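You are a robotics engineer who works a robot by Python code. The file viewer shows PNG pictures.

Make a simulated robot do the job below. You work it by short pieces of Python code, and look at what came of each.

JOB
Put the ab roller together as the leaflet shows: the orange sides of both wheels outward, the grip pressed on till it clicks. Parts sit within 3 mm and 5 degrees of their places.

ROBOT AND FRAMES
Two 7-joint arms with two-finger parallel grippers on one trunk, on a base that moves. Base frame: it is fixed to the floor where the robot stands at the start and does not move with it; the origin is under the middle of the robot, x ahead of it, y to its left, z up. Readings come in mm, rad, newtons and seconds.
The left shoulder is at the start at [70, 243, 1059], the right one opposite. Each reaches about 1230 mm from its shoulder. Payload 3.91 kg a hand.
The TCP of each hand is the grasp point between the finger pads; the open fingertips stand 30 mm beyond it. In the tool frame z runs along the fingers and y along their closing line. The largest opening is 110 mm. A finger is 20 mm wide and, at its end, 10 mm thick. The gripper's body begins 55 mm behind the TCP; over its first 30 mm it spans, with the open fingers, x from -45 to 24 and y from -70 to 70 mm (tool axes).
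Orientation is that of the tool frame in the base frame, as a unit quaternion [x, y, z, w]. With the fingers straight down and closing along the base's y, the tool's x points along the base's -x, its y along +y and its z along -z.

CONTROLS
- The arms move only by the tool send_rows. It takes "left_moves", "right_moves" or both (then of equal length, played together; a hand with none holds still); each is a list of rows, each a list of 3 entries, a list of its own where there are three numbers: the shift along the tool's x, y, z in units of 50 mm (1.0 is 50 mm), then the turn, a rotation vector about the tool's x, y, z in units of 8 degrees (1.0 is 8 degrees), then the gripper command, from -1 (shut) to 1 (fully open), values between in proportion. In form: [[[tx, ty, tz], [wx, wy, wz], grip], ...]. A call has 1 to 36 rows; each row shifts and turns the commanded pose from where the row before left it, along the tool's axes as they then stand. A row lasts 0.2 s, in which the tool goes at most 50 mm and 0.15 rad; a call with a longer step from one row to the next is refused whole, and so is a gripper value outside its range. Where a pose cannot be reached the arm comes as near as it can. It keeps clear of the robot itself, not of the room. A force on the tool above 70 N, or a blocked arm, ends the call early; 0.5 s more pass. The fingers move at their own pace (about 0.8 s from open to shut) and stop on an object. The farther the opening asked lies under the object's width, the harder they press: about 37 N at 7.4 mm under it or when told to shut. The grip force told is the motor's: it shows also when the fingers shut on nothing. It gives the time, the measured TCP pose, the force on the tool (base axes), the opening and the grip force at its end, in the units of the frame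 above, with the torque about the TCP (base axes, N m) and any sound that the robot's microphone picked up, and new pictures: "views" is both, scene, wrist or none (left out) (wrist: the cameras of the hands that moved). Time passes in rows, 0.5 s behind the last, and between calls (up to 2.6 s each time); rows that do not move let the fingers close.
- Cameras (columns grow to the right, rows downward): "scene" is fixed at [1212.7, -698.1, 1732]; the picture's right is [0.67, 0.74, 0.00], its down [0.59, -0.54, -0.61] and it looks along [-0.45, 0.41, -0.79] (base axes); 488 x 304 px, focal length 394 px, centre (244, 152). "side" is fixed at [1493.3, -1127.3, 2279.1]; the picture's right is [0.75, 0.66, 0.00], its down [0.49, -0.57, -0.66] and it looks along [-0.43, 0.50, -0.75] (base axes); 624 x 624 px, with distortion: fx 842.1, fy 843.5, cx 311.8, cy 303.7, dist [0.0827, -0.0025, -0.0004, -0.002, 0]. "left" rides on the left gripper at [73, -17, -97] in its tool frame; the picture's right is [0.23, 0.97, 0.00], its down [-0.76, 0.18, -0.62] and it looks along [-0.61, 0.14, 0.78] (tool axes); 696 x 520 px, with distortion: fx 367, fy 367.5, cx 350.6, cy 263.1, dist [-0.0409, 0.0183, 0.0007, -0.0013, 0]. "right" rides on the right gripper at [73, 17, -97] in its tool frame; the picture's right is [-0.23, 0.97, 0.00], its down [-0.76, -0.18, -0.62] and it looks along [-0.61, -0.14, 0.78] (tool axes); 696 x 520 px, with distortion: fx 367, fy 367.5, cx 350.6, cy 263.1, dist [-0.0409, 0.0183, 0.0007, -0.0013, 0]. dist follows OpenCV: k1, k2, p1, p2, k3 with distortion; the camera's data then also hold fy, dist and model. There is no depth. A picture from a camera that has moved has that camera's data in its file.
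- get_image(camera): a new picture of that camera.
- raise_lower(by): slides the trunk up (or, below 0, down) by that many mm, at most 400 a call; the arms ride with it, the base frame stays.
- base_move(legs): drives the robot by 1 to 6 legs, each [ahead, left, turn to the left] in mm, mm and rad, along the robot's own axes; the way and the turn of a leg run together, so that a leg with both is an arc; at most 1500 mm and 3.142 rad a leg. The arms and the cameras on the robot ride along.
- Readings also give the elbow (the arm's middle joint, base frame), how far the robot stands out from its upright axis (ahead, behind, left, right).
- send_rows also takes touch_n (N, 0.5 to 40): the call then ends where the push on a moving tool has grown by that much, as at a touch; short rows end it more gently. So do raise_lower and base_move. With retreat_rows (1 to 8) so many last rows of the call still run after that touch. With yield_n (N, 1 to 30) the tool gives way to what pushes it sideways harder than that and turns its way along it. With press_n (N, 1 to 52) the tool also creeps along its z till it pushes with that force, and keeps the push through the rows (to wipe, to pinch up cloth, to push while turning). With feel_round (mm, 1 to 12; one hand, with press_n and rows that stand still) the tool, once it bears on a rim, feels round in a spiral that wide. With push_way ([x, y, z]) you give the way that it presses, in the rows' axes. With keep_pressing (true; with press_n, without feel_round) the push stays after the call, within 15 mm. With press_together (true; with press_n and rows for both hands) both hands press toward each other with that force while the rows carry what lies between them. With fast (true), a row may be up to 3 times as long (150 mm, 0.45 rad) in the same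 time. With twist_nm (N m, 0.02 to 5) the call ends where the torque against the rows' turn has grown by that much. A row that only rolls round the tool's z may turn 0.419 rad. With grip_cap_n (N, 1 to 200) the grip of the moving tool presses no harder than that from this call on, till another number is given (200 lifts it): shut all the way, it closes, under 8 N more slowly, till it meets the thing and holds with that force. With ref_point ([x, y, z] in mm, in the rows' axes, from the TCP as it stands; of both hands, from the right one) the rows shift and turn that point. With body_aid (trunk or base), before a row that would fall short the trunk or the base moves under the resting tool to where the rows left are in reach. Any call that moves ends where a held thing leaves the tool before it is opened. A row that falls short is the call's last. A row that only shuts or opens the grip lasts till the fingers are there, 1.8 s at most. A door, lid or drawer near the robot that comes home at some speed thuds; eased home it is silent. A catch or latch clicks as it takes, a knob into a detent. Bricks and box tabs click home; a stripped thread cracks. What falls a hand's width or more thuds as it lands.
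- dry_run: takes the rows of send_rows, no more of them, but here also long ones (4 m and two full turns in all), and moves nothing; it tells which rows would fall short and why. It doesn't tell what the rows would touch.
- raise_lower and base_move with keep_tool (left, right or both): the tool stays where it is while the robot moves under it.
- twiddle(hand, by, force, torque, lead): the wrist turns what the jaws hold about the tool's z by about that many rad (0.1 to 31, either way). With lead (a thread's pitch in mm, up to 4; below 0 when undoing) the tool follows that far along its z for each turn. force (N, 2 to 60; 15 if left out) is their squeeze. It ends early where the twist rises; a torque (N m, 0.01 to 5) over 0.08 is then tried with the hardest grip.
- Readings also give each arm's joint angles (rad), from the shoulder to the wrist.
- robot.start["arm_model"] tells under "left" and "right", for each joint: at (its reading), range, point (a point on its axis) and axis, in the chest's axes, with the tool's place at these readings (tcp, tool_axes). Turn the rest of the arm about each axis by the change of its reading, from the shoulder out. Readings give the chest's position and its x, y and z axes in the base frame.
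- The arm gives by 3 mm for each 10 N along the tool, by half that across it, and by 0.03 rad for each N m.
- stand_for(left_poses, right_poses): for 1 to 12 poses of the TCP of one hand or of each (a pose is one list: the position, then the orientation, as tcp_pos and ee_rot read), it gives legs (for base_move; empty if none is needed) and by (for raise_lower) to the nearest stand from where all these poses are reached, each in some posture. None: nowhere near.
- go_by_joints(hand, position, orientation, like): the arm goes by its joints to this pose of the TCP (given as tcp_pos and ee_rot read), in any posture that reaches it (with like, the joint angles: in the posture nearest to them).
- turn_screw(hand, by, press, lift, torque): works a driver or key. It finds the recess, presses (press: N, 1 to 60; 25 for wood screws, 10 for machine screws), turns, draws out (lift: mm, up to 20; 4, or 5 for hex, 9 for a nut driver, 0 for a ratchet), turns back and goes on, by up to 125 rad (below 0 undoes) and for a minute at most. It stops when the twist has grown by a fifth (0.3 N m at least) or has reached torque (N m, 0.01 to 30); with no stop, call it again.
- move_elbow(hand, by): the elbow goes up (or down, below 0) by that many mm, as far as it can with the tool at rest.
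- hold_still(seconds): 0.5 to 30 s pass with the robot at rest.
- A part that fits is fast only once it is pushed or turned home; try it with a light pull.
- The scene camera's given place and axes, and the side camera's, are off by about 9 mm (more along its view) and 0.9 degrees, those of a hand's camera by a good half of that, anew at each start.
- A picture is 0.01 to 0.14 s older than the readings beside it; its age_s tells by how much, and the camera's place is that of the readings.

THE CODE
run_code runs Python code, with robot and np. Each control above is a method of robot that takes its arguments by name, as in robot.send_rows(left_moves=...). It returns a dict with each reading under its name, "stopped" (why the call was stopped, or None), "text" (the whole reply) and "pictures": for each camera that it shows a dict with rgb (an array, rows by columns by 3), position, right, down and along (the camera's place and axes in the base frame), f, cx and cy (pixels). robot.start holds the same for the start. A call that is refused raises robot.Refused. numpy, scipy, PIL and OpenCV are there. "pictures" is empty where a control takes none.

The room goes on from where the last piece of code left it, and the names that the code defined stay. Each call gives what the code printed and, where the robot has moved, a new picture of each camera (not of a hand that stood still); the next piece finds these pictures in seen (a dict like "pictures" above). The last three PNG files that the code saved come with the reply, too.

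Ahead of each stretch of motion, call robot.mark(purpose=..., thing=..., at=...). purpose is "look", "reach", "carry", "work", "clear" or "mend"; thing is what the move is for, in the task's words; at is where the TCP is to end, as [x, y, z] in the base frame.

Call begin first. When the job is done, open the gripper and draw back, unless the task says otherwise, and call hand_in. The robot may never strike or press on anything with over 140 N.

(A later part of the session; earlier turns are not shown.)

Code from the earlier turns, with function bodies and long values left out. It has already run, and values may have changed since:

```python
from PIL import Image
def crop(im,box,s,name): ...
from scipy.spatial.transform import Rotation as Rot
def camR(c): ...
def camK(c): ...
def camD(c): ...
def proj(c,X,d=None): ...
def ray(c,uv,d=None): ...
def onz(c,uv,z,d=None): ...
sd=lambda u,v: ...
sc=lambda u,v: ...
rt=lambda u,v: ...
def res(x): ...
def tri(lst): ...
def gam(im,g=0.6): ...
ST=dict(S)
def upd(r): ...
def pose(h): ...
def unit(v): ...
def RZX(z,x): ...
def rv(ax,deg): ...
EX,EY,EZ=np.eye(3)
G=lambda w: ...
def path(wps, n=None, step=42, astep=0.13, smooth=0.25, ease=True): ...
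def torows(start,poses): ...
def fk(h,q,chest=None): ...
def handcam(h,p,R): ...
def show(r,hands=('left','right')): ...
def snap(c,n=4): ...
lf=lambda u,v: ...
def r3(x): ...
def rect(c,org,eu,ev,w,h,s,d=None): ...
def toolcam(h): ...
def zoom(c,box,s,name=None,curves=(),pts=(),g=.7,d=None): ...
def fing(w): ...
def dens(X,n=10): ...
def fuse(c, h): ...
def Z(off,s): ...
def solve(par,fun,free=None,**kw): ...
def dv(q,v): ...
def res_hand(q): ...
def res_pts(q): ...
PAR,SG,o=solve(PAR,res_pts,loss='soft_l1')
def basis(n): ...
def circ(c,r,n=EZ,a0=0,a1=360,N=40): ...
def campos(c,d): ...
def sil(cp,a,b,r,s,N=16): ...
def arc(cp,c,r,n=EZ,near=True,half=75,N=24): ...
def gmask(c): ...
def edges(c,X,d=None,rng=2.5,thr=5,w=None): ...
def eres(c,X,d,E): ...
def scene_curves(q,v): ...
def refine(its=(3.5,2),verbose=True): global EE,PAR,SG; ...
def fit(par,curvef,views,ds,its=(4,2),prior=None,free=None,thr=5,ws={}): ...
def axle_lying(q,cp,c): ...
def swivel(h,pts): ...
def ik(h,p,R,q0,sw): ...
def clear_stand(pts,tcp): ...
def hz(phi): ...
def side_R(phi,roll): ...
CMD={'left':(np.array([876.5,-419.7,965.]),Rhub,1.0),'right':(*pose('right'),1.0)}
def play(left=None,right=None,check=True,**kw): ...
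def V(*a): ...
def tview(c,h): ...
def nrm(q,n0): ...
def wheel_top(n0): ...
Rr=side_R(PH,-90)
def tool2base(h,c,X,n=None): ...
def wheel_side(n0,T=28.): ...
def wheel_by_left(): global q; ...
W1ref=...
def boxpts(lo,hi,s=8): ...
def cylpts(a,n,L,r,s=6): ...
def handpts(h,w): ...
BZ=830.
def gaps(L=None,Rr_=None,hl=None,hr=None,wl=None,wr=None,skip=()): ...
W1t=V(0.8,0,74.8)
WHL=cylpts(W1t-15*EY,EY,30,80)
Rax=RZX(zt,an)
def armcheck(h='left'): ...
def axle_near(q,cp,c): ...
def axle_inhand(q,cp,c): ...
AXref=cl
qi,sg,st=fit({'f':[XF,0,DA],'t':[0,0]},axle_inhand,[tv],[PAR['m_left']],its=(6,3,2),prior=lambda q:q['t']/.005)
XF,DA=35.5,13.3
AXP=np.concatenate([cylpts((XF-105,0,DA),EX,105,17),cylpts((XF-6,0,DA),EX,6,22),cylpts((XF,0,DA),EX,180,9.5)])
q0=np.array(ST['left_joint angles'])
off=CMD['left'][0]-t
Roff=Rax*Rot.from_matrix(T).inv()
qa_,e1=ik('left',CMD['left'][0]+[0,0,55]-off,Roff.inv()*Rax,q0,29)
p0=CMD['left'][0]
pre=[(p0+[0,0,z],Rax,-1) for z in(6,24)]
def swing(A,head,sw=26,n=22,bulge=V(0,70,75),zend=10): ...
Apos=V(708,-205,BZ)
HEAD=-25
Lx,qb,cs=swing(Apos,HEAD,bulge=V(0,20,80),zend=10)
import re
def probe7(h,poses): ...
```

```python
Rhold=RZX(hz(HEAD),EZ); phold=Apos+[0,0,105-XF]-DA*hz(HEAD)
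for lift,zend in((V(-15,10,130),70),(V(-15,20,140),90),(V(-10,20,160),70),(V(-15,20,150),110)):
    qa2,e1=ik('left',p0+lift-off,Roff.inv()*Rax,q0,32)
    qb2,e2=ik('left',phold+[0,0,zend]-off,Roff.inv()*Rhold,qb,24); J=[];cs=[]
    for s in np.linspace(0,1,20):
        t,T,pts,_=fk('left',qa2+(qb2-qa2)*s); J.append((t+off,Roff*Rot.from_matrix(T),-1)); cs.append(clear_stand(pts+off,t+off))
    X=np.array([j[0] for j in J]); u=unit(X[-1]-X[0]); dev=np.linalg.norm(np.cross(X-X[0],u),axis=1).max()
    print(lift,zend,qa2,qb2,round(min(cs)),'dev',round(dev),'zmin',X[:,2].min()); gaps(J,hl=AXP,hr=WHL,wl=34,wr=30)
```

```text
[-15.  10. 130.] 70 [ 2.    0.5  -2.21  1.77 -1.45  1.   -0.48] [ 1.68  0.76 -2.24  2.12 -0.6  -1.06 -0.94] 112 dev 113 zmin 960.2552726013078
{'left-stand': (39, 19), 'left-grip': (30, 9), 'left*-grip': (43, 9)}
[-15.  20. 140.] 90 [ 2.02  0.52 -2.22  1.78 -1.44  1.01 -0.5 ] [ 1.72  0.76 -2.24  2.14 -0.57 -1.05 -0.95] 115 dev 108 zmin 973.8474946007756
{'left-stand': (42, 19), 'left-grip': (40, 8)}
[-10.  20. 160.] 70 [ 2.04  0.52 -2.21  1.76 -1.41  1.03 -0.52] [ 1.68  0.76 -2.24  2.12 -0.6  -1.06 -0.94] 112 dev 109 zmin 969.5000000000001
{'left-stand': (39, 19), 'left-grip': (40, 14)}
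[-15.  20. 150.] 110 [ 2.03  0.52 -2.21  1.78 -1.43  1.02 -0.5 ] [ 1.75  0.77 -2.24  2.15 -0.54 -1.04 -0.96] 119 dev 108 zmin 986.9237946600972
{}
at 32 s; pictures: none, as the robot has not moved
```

```python
robot.mark(purpose='carry',thing='axle',at=[float(a) for a in phold])
pl=[(p0+V(*d),Rax,-1) for d in((0,0,5),(0,0,18),(-2,2,42),(-7,8,75),(-11,14,108),(-14,18,136),(-15,20,150))]
r=play(left=pl); armcheck()
def inhand(name=None):
    global qi
    cl=snap('left',6); tv=tview(cl,'left')
    qi,sg,st=fit(qi,axle_inhand,[tv],[PAR['m_left']],its=(6,3,2),prior=lambda q:q['t']/.02); print('axle in hand',qi['f'],np.degrees(qi['t']))
    if name: Image.fromarray(np.hstack([zoom(dict(tv,rgb=im),(260,0,500,370),3.5,None,axle_inhand(qi,campos(tv,PAR['m_left']),0).values(),d=PAR['m_left']) for im in(AXref['rgb'],cl['rgb'])])).save(name)
    return cl
cl=inhand('a.png')
```

```text
stopped: None t 34.3
left [ 746.5 -193.7 1019.1] F [-0.2, 0.4, -2.1] T [0.11, -0.03, -0.02] w 33.0 g 37.5 elb [453.0, 199.1, 1377.4] q [1.974, 0.552, -2.129, 1.773, -1.475, 1.086, -0.497]
right [ 860.9 -497.7  946.2] F [-0.9, -0.1, 0.3] T [-0.16, 0.01, -0.02] w 29.6 g 37.3 elb [415.8, -897.2, 1120.1] q [1.372, 0.777, -1.766, 1.297, 0.243, 0.902, 2.684]
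   left joints allow a turn about the tool's z of : [2.443, -3.491]
   left fused [ 746.8  -193.16 1018.75] off plan [ 1.    2.   -1.39] [0.27 0.13 0.09]
left swivel 27.2 stand 127
axle in hand [35.3   0.07 14.02] [-0.23 -0.79]
at 34 s; pictures: scene, left, side, a.png
```

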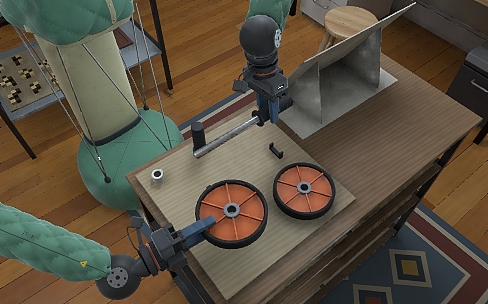

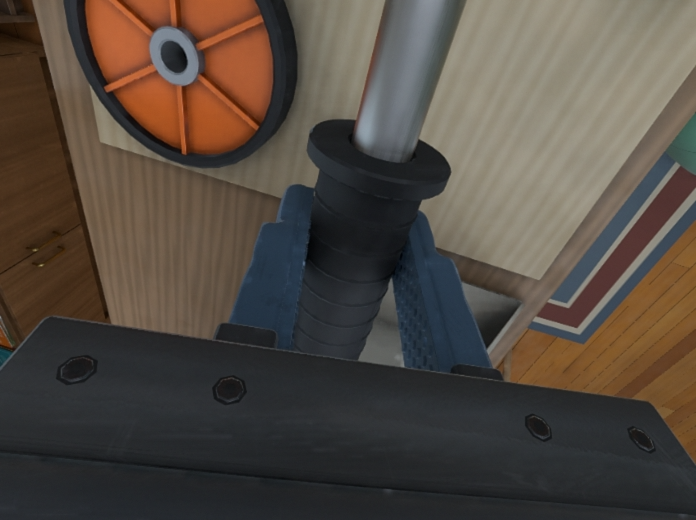

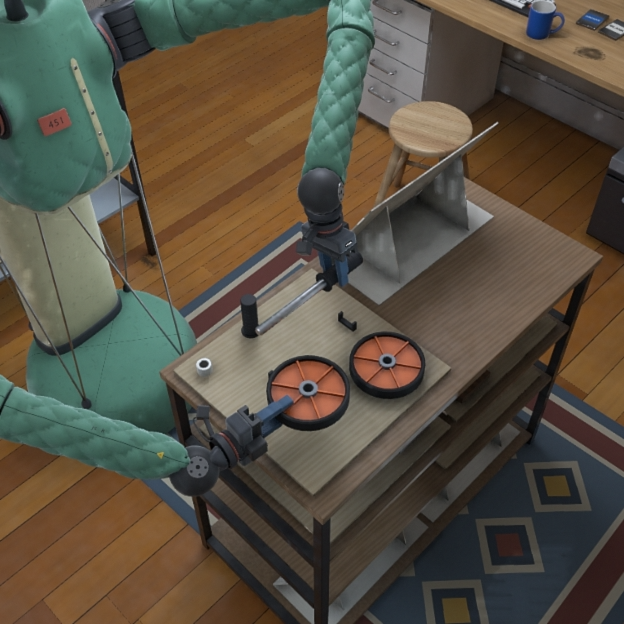

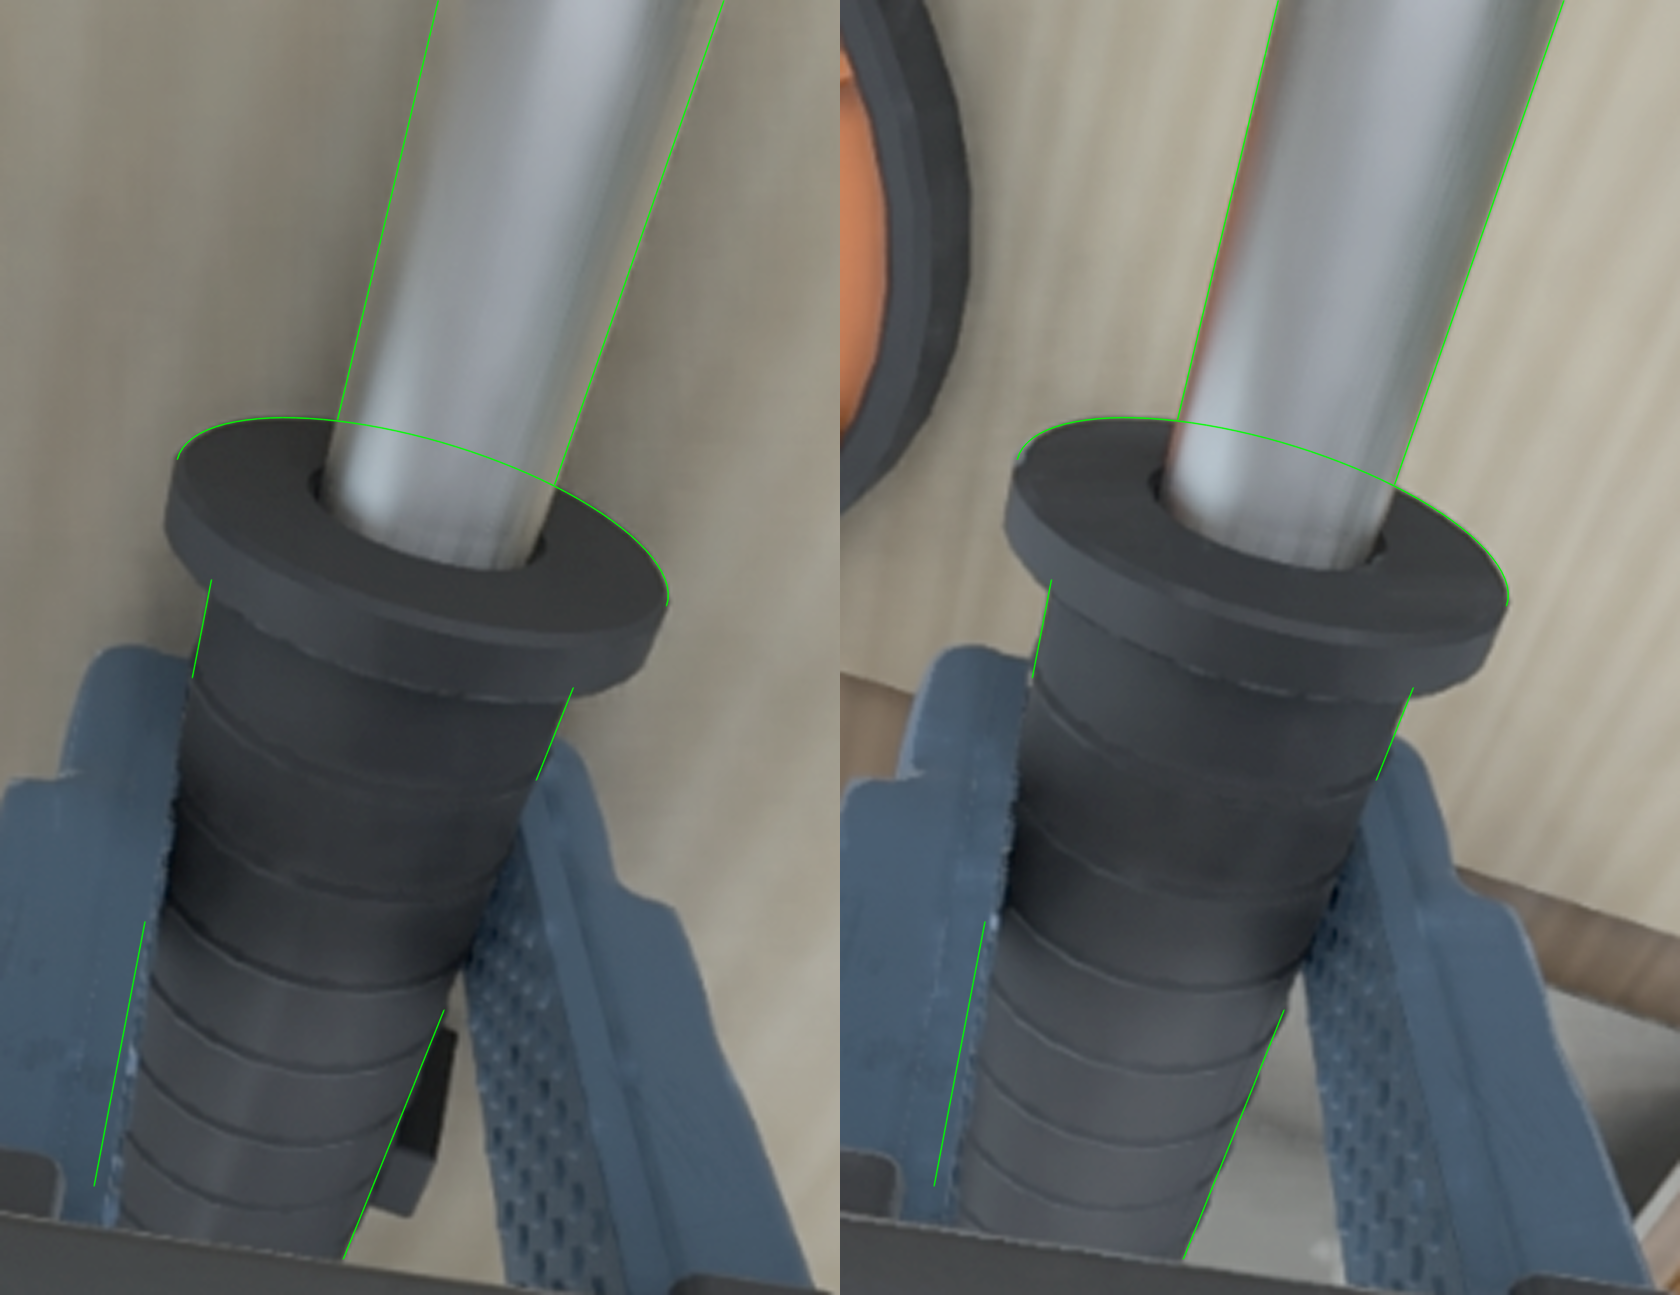

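```python
pg=phold+[0,0,100]
qb2,e2=ik('left',pg-off,Roff.inv()*Rhold,qb,24)
q1=np.array(ST['left_joint angles']); J=[]
for s in np.linspace(0,1,20):
    t,T,pts,_=fk('left',q1+(qb2-q1)*s); J.append((t+off,Roff*Rot.from_matrix(T),-1))
gaps(J,hl=AXP,hr=WHL,wl=34,wr=30)
fl=lambda a:[float(x) for x in a]
try:
    r=show(robot.go_by_joints(hand='left',position=fl(pg),orientation=fl(Rhold.as_quat()),like=fl(qb2)))
    CMD['left']=(pg,Rhold,-1); armcheck()
    cl=inhand(); p,R=fuse(cl,'left')['pose']; print(p-pg,np.degrees((R*Rhold.inv()).as_rotvec()))
    cs_=dict(snap('side',6),cam='side'); d=PAR['m_side']; cp=campos(cs_,d)
    f_=p+R.apply([XF,0,DA]); n_=R.apply(EX)
    zoom(cs_,(250,130,410,330),6,'a.png',[sil(cp,f_,f_+180*n_,9.5,s) for s in(1,-1)]+[circ(f_+180*n_,9.5,n_),circ(f_-105*n_,17,n_)],d=d)
except robot.Refused as e: print(e)
```

```text
{'left-stand': (44, 19), 'left-grip': (43, 7)}
stopped: None t 38.2
left [ 696.  -199.2  999.6] F [0.1, -0.6, -2.7] T [0.01, 0.07, 0.0] w 33.0 g 36.8 elb [406.5, 303.2, 1228.9] q [1.674, 0.794, -2.162, 2.143, -0.553, -1.019, -1.005]
right [ 860.6 -496.9  945.8] F [-0.3, -0.7, 0.1] T [-0.14, 0.06, 0.01] w 29.6 g 37.0 elb [413.9, -892.8, 1120.9] q [1.372, 0.777, -1.766, 1.295, 0.243, 0.902, 2.686]
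left swivel 20.5 stand 117
axle in hand [35.75 -0.02 13.55] [-0.1  -0.42]
[0.47 1.1  0.01] [-0.11 -0.23 -0.02]
at 38 s; pictures: scene, left, side, a.png
```

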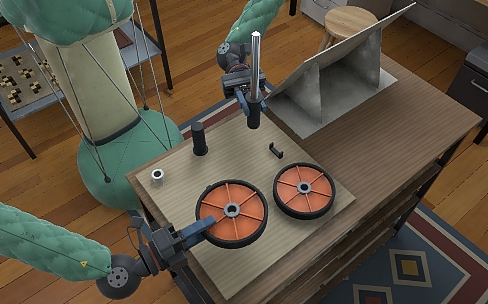

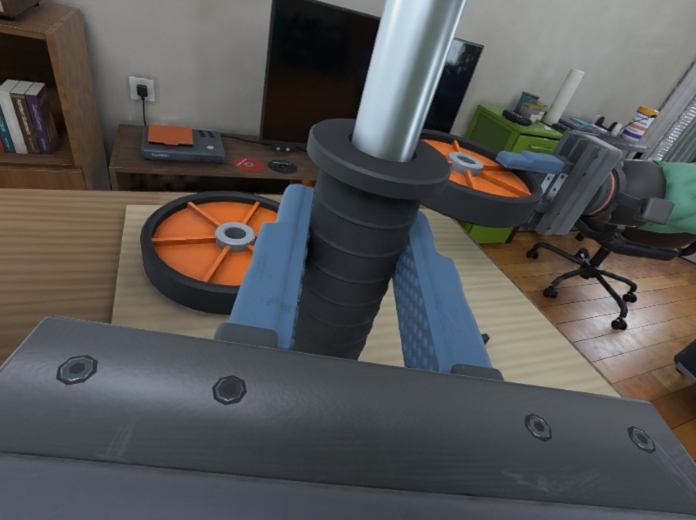

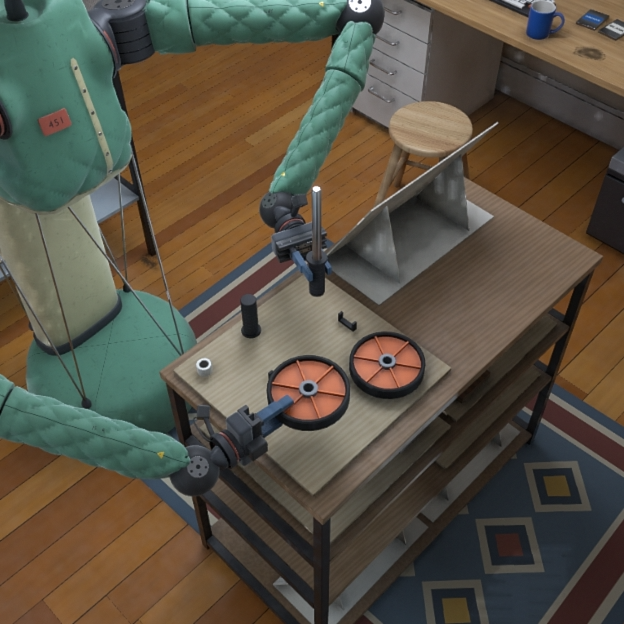

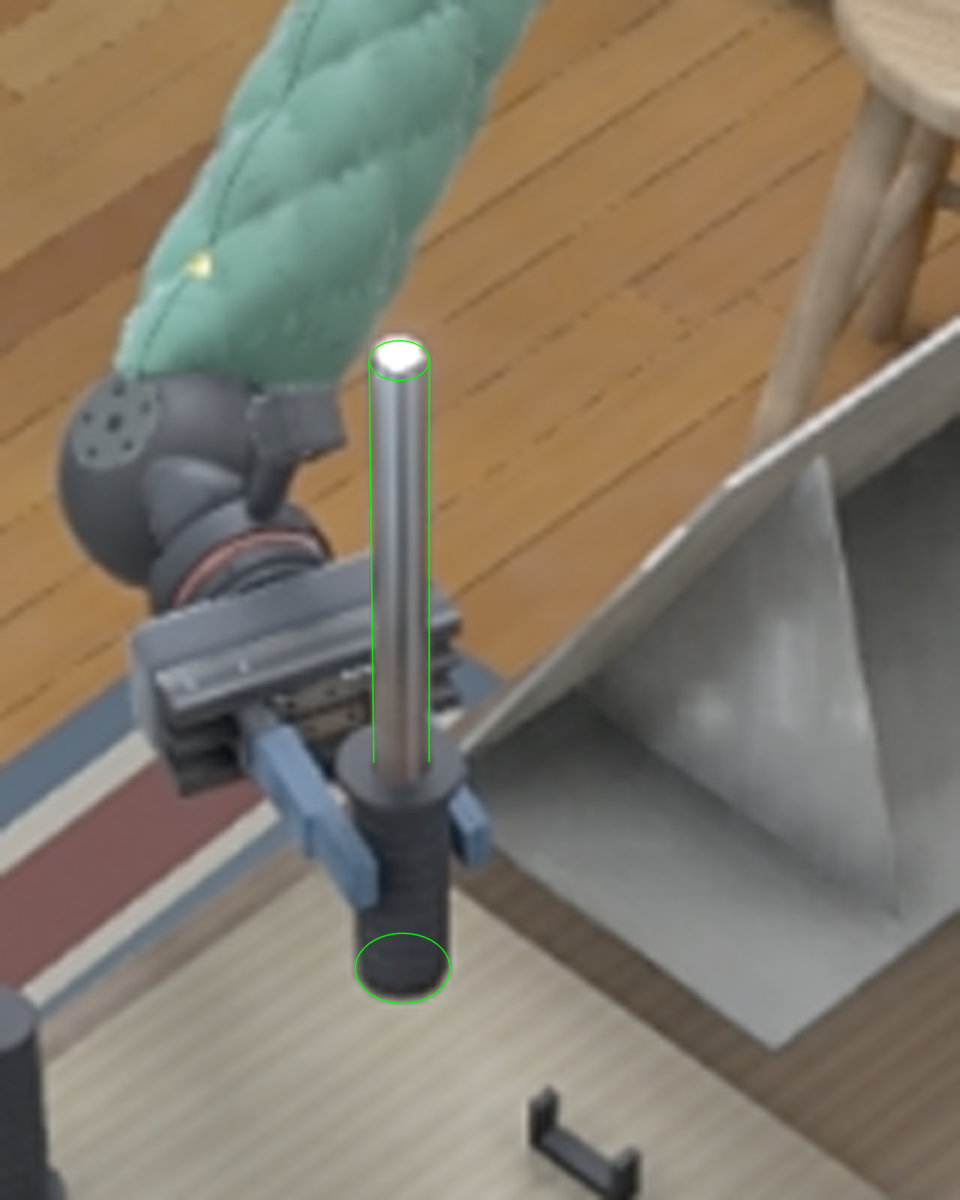

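```python
r=play(left=path([CMD['left'],(phold+[0,0,10],Rhold,-1)],n=4))
r=play(left=[(phold+[0,0,z],Rhold,-1) for z in(7,4,2,1,0,-1,-2,-3,-4,-5,-6)],touch_n=3)
cl=inhand(); armcheck()
```

```text
stopped: None t 39.5
left [ 696.4 -198.   910.3] F [-0.6, 0.5, -2.3] T [0.01, 0.05, 0.03] w 33.0 g 37.1 elb [417.5, 294.2, 1167.4] q [1.524, 0.761, -2.166, 2.051, -0.698, -1.051, -0.948]
right [ 860.6 -496.9  946.2] F [-0.1, -0.5, -0.1] T [-0.16, 0.01, -0.02] w 29.6 g 36.8 elb [414.5, -892.1, 1120.8] q [1.372, 0.777, -1.766, 1.295, 0.243, 0.902, 2.684]
   left joints allow a turn about the tool's z of : [2.269, -6.283]
   left fused [ 696.34 -197.47  910.83] off plan [0.4  1.91 1.33] [-0.13 -0.23  0.08]
stopped: stopped in row 6 (left hand): the force on the tool changed by as much as was asked; the commanded pose now lies on the row's line, as far along as the tool got t 41.2
left [ 696.  -198.9  901.6] F [0.2, -0.1, -2.5] T [0.03, 0.03, 0.0] w 33.0 g 36.4 elb [417.6, 293.0, 1161.5] q [1.508, 0.757, -2.161, 2.044, -0.709, -1.052, -0.948]
right [ 860.8 -497.1  945.4] F [-0.5, 0.2, -0.3] T [-0.15, 0.03, 0.01] w 29.6 g 36.9 elb [414.1, -891.7, 1119.5] q [1.374, 0.777, -1.768, 1.297, 0.239, 0.901, 2.686]
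   left joints allow a turn about the tool's z of : [2.269, -6.283]
   stopped in row 6 (left hand) : the force on the tool changed by as much as was asked; the commanded pose now lies on the row's line, as far along as the tool got
   left fused [ 695.83 -198.73  900.91] off plan [-0.12  0.64  7.41] [-0.02 -0.08  0.06]
axle in hand [35.65  0.01 13.92] [-0.08 -0.36]
left swivel 20.3 stand 99
at 41 s; pictures: scene, left, side
```

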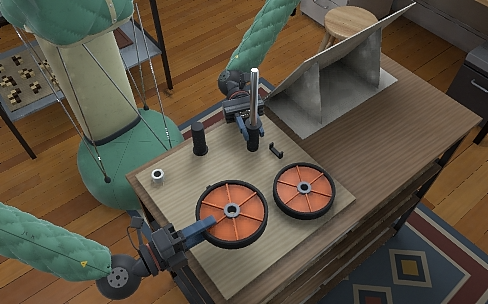

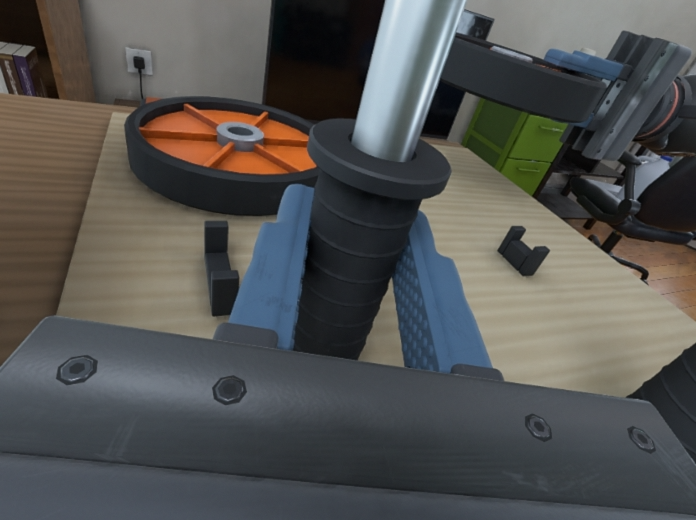

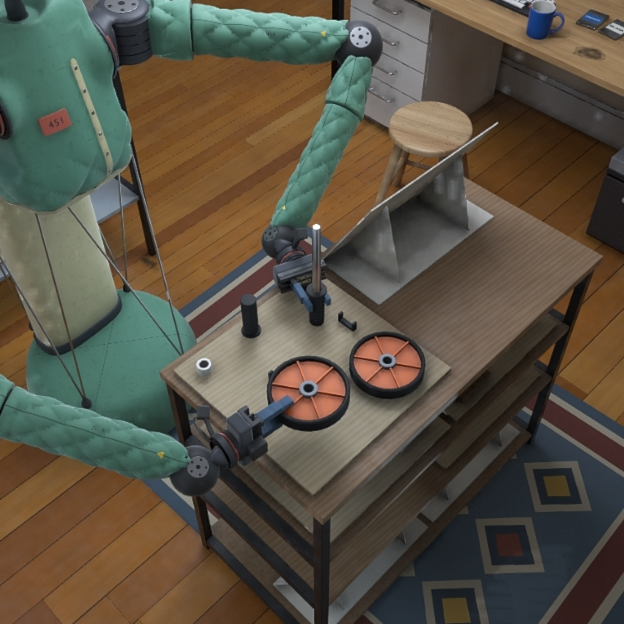

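```python
def fixed(n=8): return {c:dict(snap(c,n),cam=c) for c in('side','scene')}
F0=fixed()
p,R=fuse(cl,'left')['pose']; FL=p+R.apply([35.6,0,13.6]); AN=R.apply(EX); TIP=FL+181*AN; print(FL,TIP)
PH2=92; Rw=side_R(PH2,90); print(Rw.apply(EY))
pabove=TIP+[0,0,15+22]-Rw.apply(W1t)
pr0=fuse(snap('right',1),'right')['pose']; print(pr0[0]-CMD['right'][0]); CMD['right']=((pr0[0]+CMD['right'][0])/2,CMD['right'][1],-1)
n=25
pp=path([(CMD['right'][0],Rr,-1),(V(835,-470,1100),Rr,-1),(V(790,-410,1165),Rr,-1),(pabove+[25,-30,14],Rr,-1),(pabove,Rr,-1)],n=n,smooth=.15)
w=np.array([.5]+[1]*21+[.7,.3,0]); tt=np.cumsum(w)/w.sum()
Rp=[(a[0],side_R(80+(PH2-80)*t,-90-180*t),-1) for a,t in zip(pp,tt)]
gaps(None,Rp,hl=AXP,hr=WHL,wl=34,wr=30)
dn=[(pabove-[0,0,z],Rw,-1) for z in(50,100,150,203)]+[(pabove-[0,0,203],Rw,G(46))]
gaps(None,dn,hl=AXP,hr=WHL,wl=34,wr=30)
print(robot.dry_run(right_moves=torows(CMD['right'],Rp+dn))['text'])
print(max(np.linalg.norm(a[1]) for a in torows(CMD['right'],Rp))*np.radians(8))
```

```text
[ 708.11 -204.46  936.53] [ 707.87 -204.41 1117.53]
[ 0.  0. -1.]
[ 0.41  0.41 -1.27]
{'left-board': (24, 24), 'left-stand': (35, 0), 'left-cr2': (32, 0), 'left*-board': (1, 0), 'left*-cr2': (22, 24), 'left*-right': (38, 24), 'left*-right*': (23, 24)}
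{'left-board': (24, 4), 'left-stand': (35, 0), 'left-cr2': (32, 0), 'left-right': (15, 4), 'left-right*': (12, 4), 'left*-board': (1, 0), 'left*-cr2': (22, 4), 'left*-right': (23, 3), 'left*-right*': (0, 3), 'right-grip': (34, 3), 'right-cr1': (25, 3)}
every row is in reach
0.13993577378415312
at 41 s; pictures: scene, side
```

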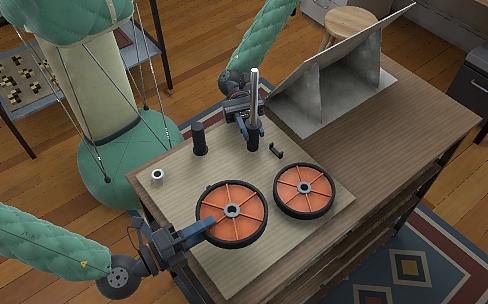

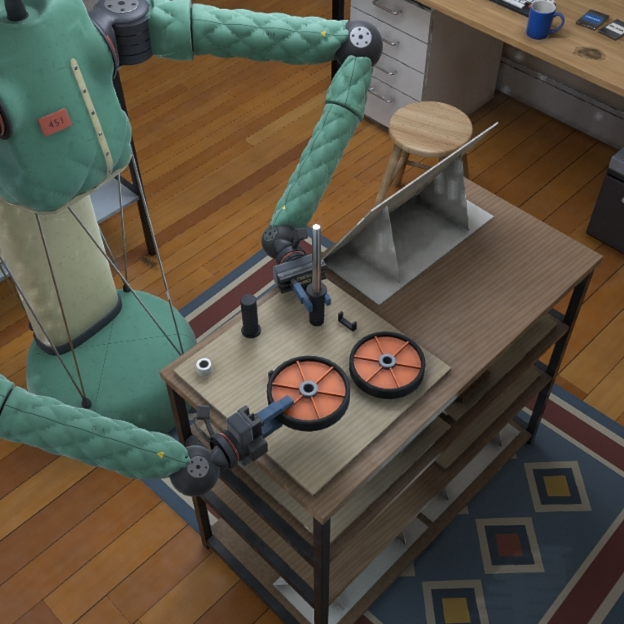

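```python
robot.mark(purpose='carry',thing='first wheel',at=fl(pabove-[0,0,203]))
r=play(right=Rp+[(pabove-[0,0,11],Rw,-1)])
cr=snap('right',6); cl=snap('left',2); F1=fixed()
p,R=fuse(cl,'left')['pose']; FL=p+R.apply([35.6,0,13.6]); AN=R.apply(EX); TIP=FL+181*AN; print(FL,TIP)
p,R=fuse(cr,'right')['pose']; tt_=R.inv().apply(TIP-p); nt_=R.inv().apply(AN); print('tip in right',tt_,nt_*57.3)
tv=tview(cr,'right'); d=PAR['m_right']; cp=campos(tv,d)
zoom(tv,(230,0,696,350),3.5,'a.png',[sil(cp,tt_,tt_-175*nt_,9.5,s) for s in(1,-1)]+[circ(tt_,9.5,nt_),circ(W1t+15*EY,18,EY),circ(W1t+15*EY,9.7,EY),circ(W1t-15*EY,78.7,EY,N=90)],d=d)
Image.fromarray(np.hstack([zoom(dict(tv,rgb=im),(230,0,470,350),3.5) for im in(W1ref['rgb'],cr['rgb'])])).save('b.png')
wc=p+R.apply(W1t-15*EY); wn=R.apply(-EY); ims_=[]
for c in('side','scene'):
    u=proj(F1[c],wc,PAR['m_'+c])[0].astype(int); b=(u[0]-60,max(0,u[1]-55),u[0]+60,max(0,u[1]-55)+120)
    ims_.append(zoom(F1[c],b,7,None,[circ(wc,rr,wn,N=60) for rr in(9.7,18,79)],d=PAR['m_'+c]))
Image.fromarray(np.hstack(ims_)).save('c.png')
```

```text
stopped: None t 47.3
left [ 696.4 -198.5  901.5] F [-0.6, -1.3, -3.0] T [-0.02, 0.03, 0.01] w 33.0 g 37.4 elb [417.6, 293.0, 1161.5] q [1.506, 0.757, -2.161, 2.042, -0.709, -1.051, -0.946]
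right [ 710.8 -276.9 1143.7] F [-0.5, 0.3, -1.1] T [-0.14, -0.01, 0.05] w 29.6 g 37.0 elb [421.9, -855.6, 1041.4] q [1.147, 0.681, -1.126, 1.763, -0.593, 0.663, 0.374]
   right joints allow a turn about the tool's z of : [3.84, -3.84]
   right fused [ 711.47 -277.76 1143.18] off plan [ 1.79  1.43 -0.35] [-0.33  0.07  0.34]
[ 708.5  -204.03  936.43] [ 708.15 -203.65 1117.43]
tip in right [-0.26 25.33 74.34] [ -0.19 -57.3   -0.2 ]
at 47 s; pictures: scene, right, left, side, a.png, b.png, c.png
```

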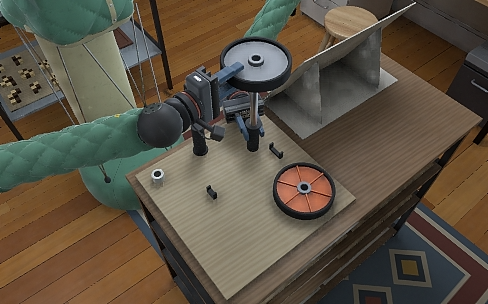

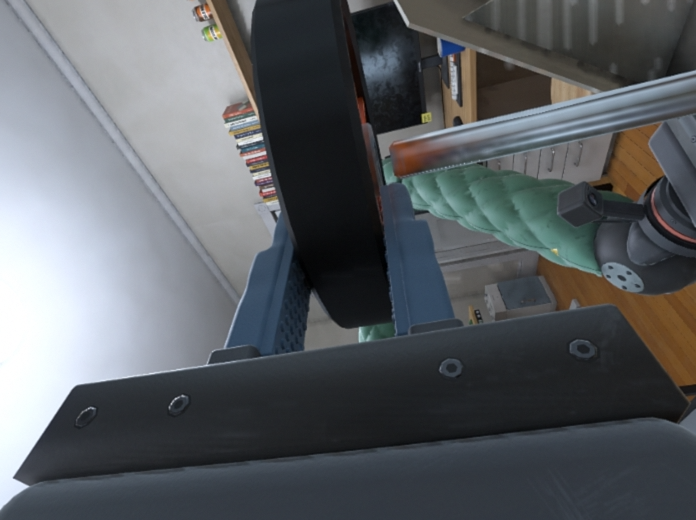

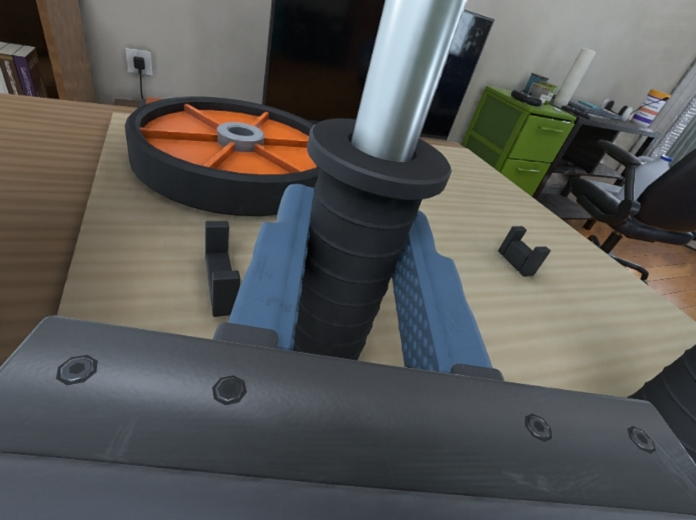

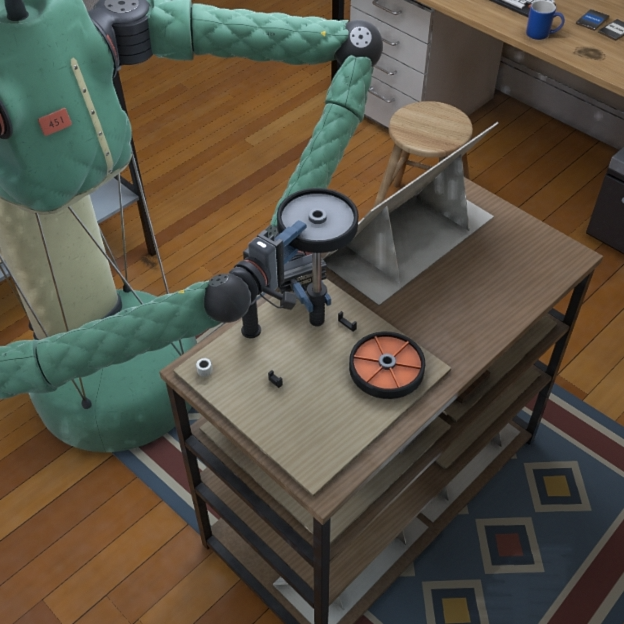

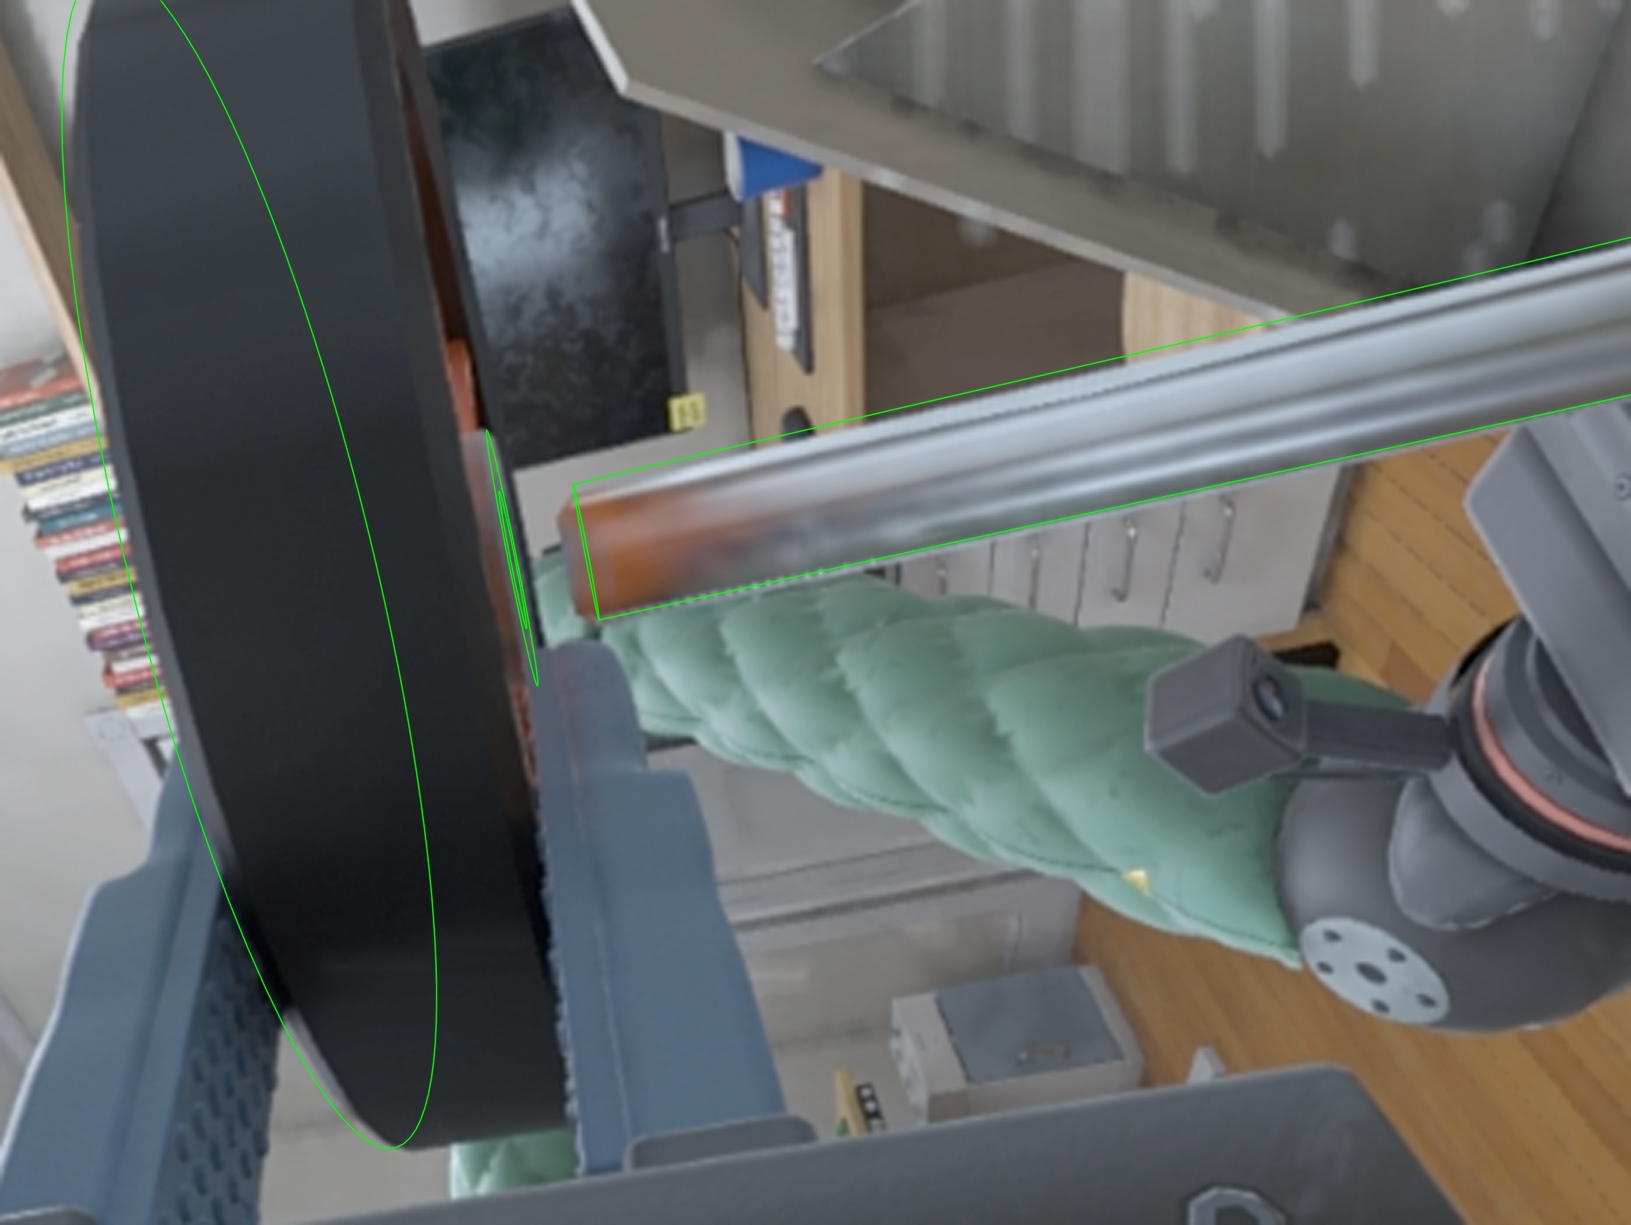

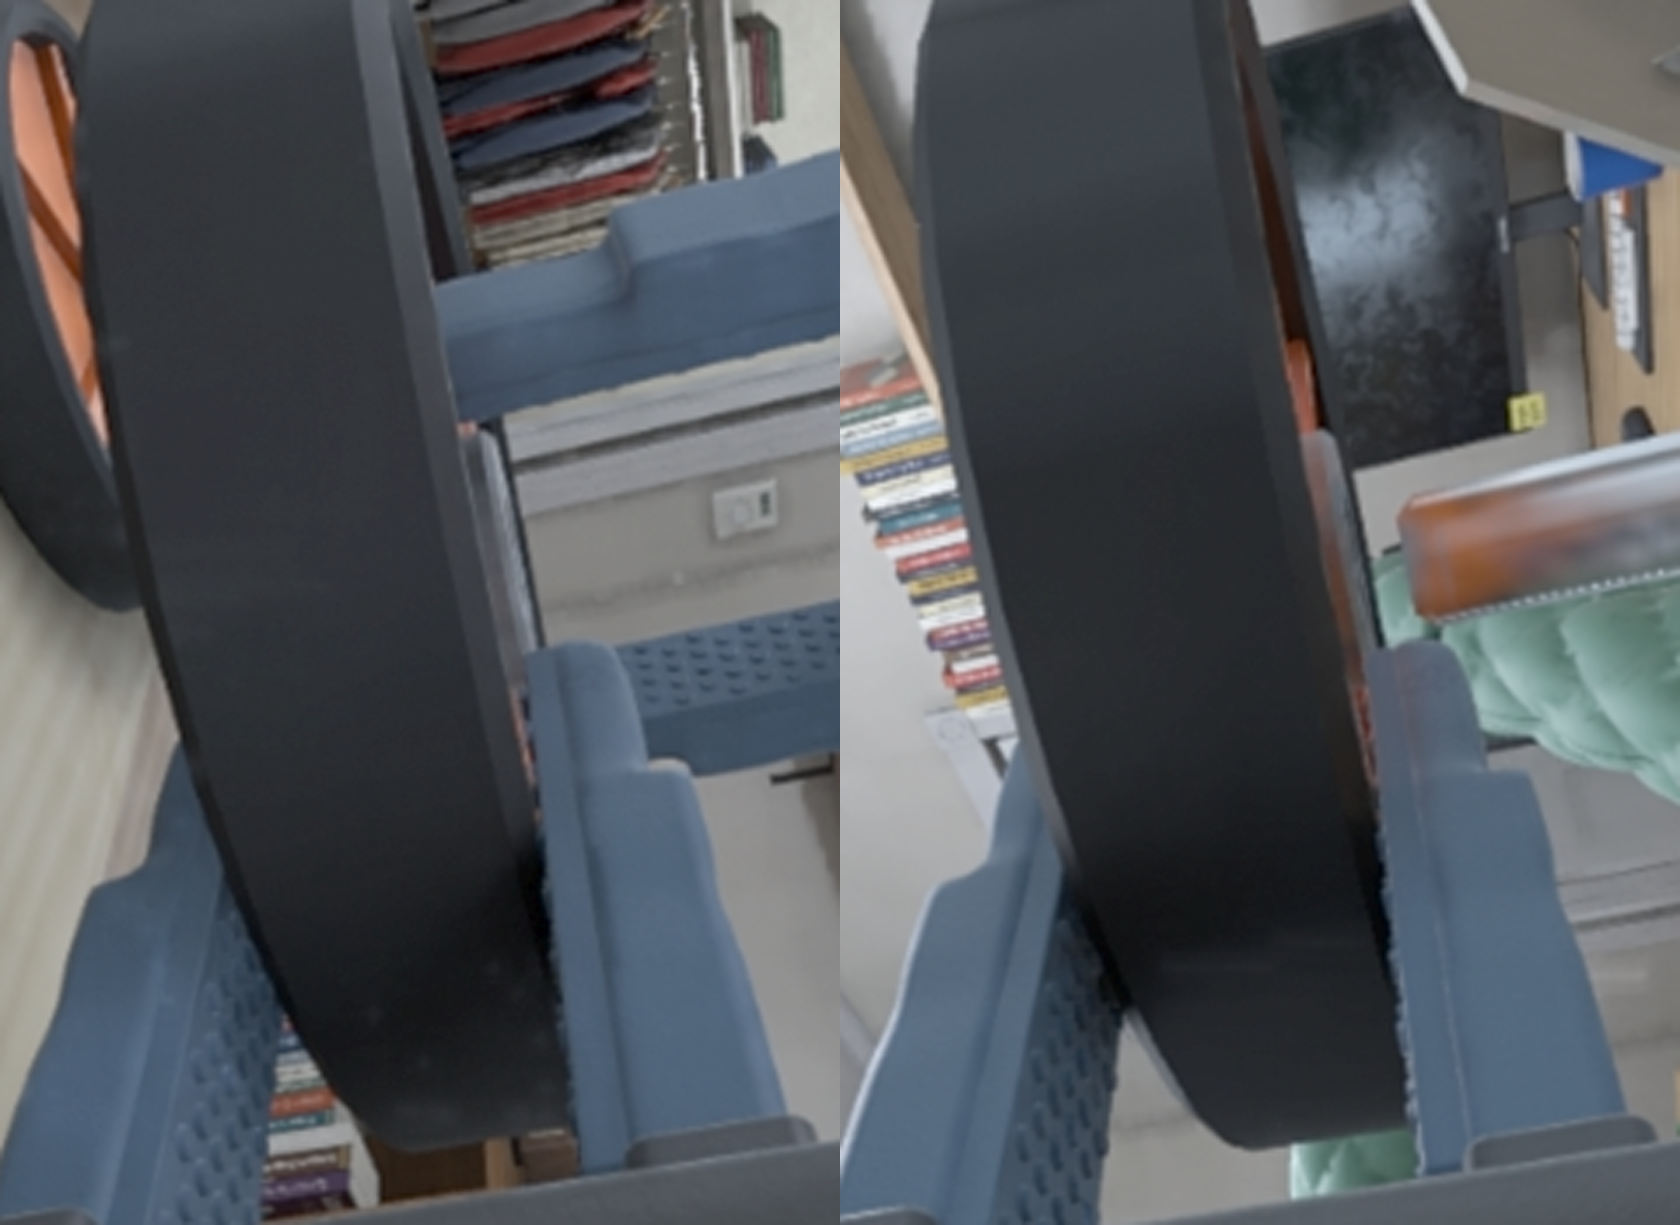

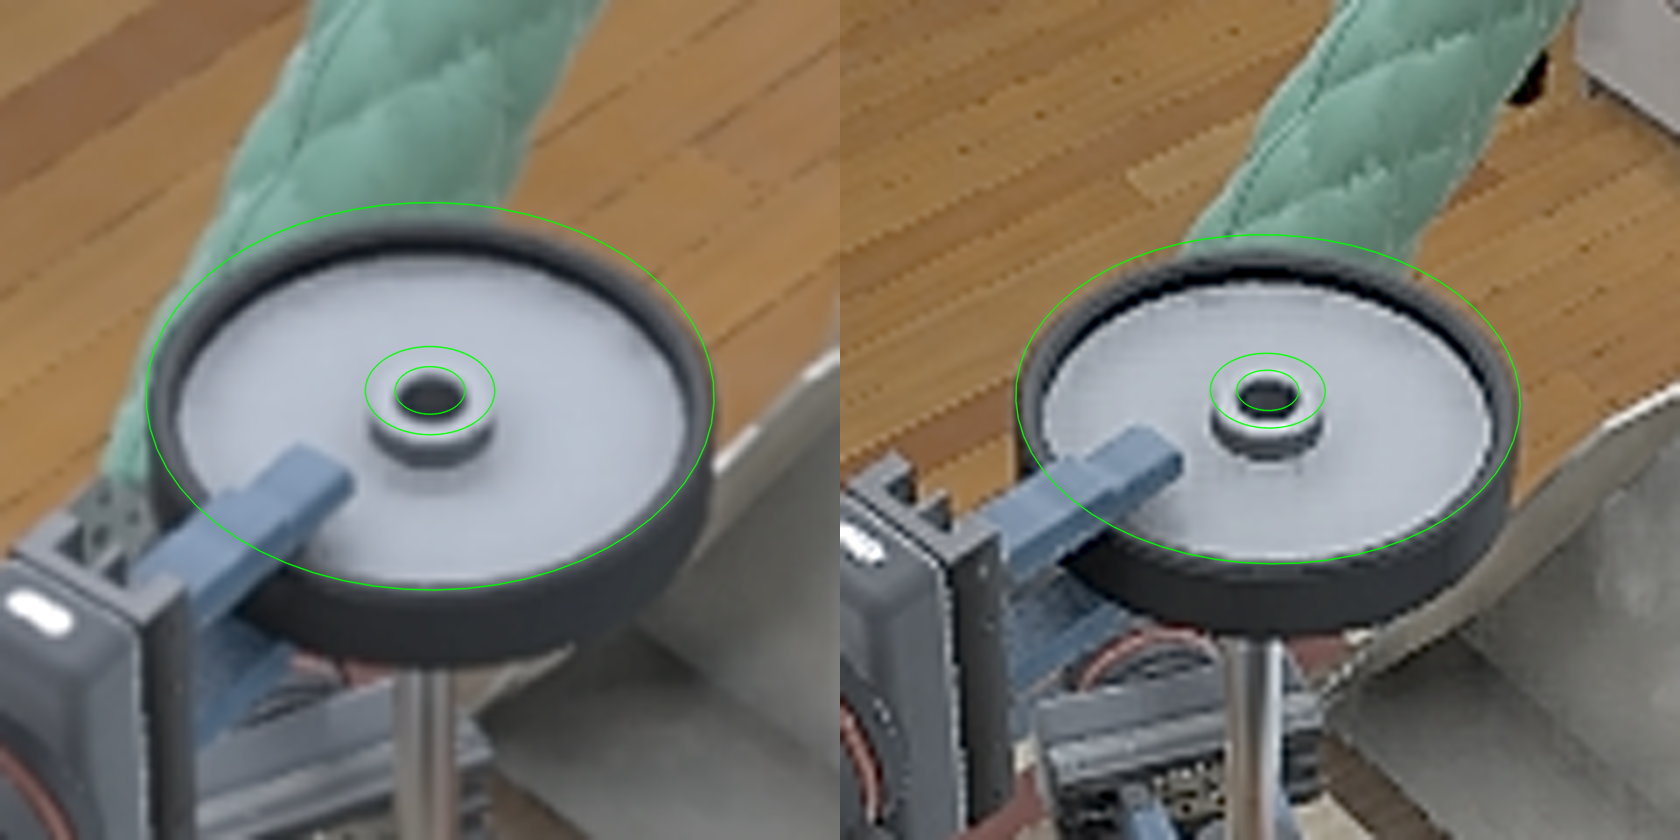

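```python
def blob(c,uv,rad,dark=True):
    g=c['rgb'].astype(float).mean(2); yy,xx=np.mgrid[:g.shape[0],:g.shape[1]]; uv=np.array(uv,float)
    for i in range(5):
        m=((xx-uv[0])/rad[0])**2+((yy-uv[1])/rad[1])**2<1; v=g[m]; lo,hi=np.percentile(v,[10,85]) if dark else np.percentile(v,[40,92])
        w=np.clip((hi-v)/(hi-lo) if dark else (v-lo)/(hi-lo),0,1); w=np.clip((w-.2)/.6,0,1); uv=np.array([xx[m]@w,yy[m]@w])/w.sum()
    return uv
def rod(q,cp,c):
    n=nrm(q,q['n0']); return {'a%d'%s:sil(cp,q['tip']-4*n,q['tip']-q['len'][0]*n,q['ra'][0],s,70) for s in(1,-1)}
qr_,sg,st=fit({'tip':tt_,'t':[0,0],'n0':nt_,'ra':[9.2],'len':[130]},rod,[tv],[PAR['m_right']],its=(4,2),free=['tip','t','ra'],prior=lambda q:np.r_[(q['tip']-tt_)/1.,q['t']/.004]); print(qr_,st)
ims_=[]
for c in('side','scene'):
    d=PAR['m_'+c]
    u0=blob(F0[c],proj(F0[c],TIP+[0,0,2.5],d)[0],(5,3.8),False); u1=blob(F1[c],proj(F1[c],wc,d)[0],(7,5))
    a=onz(F0[c],u0,TIP[2]+2.5,d)[0]; b=onz(F1[c],u1,wc[2]-.6,d)[0]; print(c,u0,u1,a,b,b-a)
    u=u0.astype(int); bx=(u[0]-20,u[1]-28,u[0]+20,u[1]+16)
    ims_.append(np.hstack([zoom(F0[c],bx,14,None,[circ(a,7.5),circ(a-2*EZ,9.3)],d=d),zoom(F1[c],bx,14,None,[circ(b,9.8),circ(b,18)],d=d)]))
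Image.fromarray(np.vstack(ims_)).save('b.png')
zoom(tv,(345,100,470,200),12,'a.png',list(rod(qr_,cp,0).values())+[circ(W1t+14*EY,18,EY)],d=PAR['m_right']);
```

```text
{'tip': array([-0.99, 25.33, 74.01]), 't': array([-0.,  0.]), 'n0': array([-0., -1., -0.]), 'ra': array([9.03]), 'len': array([130.])} [{'a1': (67, 0.17), 'a-1': (70, 0.1)}]
side [315.91 226.42] [317.16 213.67] [ 707.54 -204.38 1119.93] [ 711.63 -205.3  1157.15] [ 4.1  -0.92 37.22]
scene [254.31  69.94] [255.64  57.62] [ 708.98 -205.46 1119.93] [ 712.08 -205.49 1157.15] [ 3.1  -0.03 37.22]
at 47 s; pictures: b.png, a.png
```

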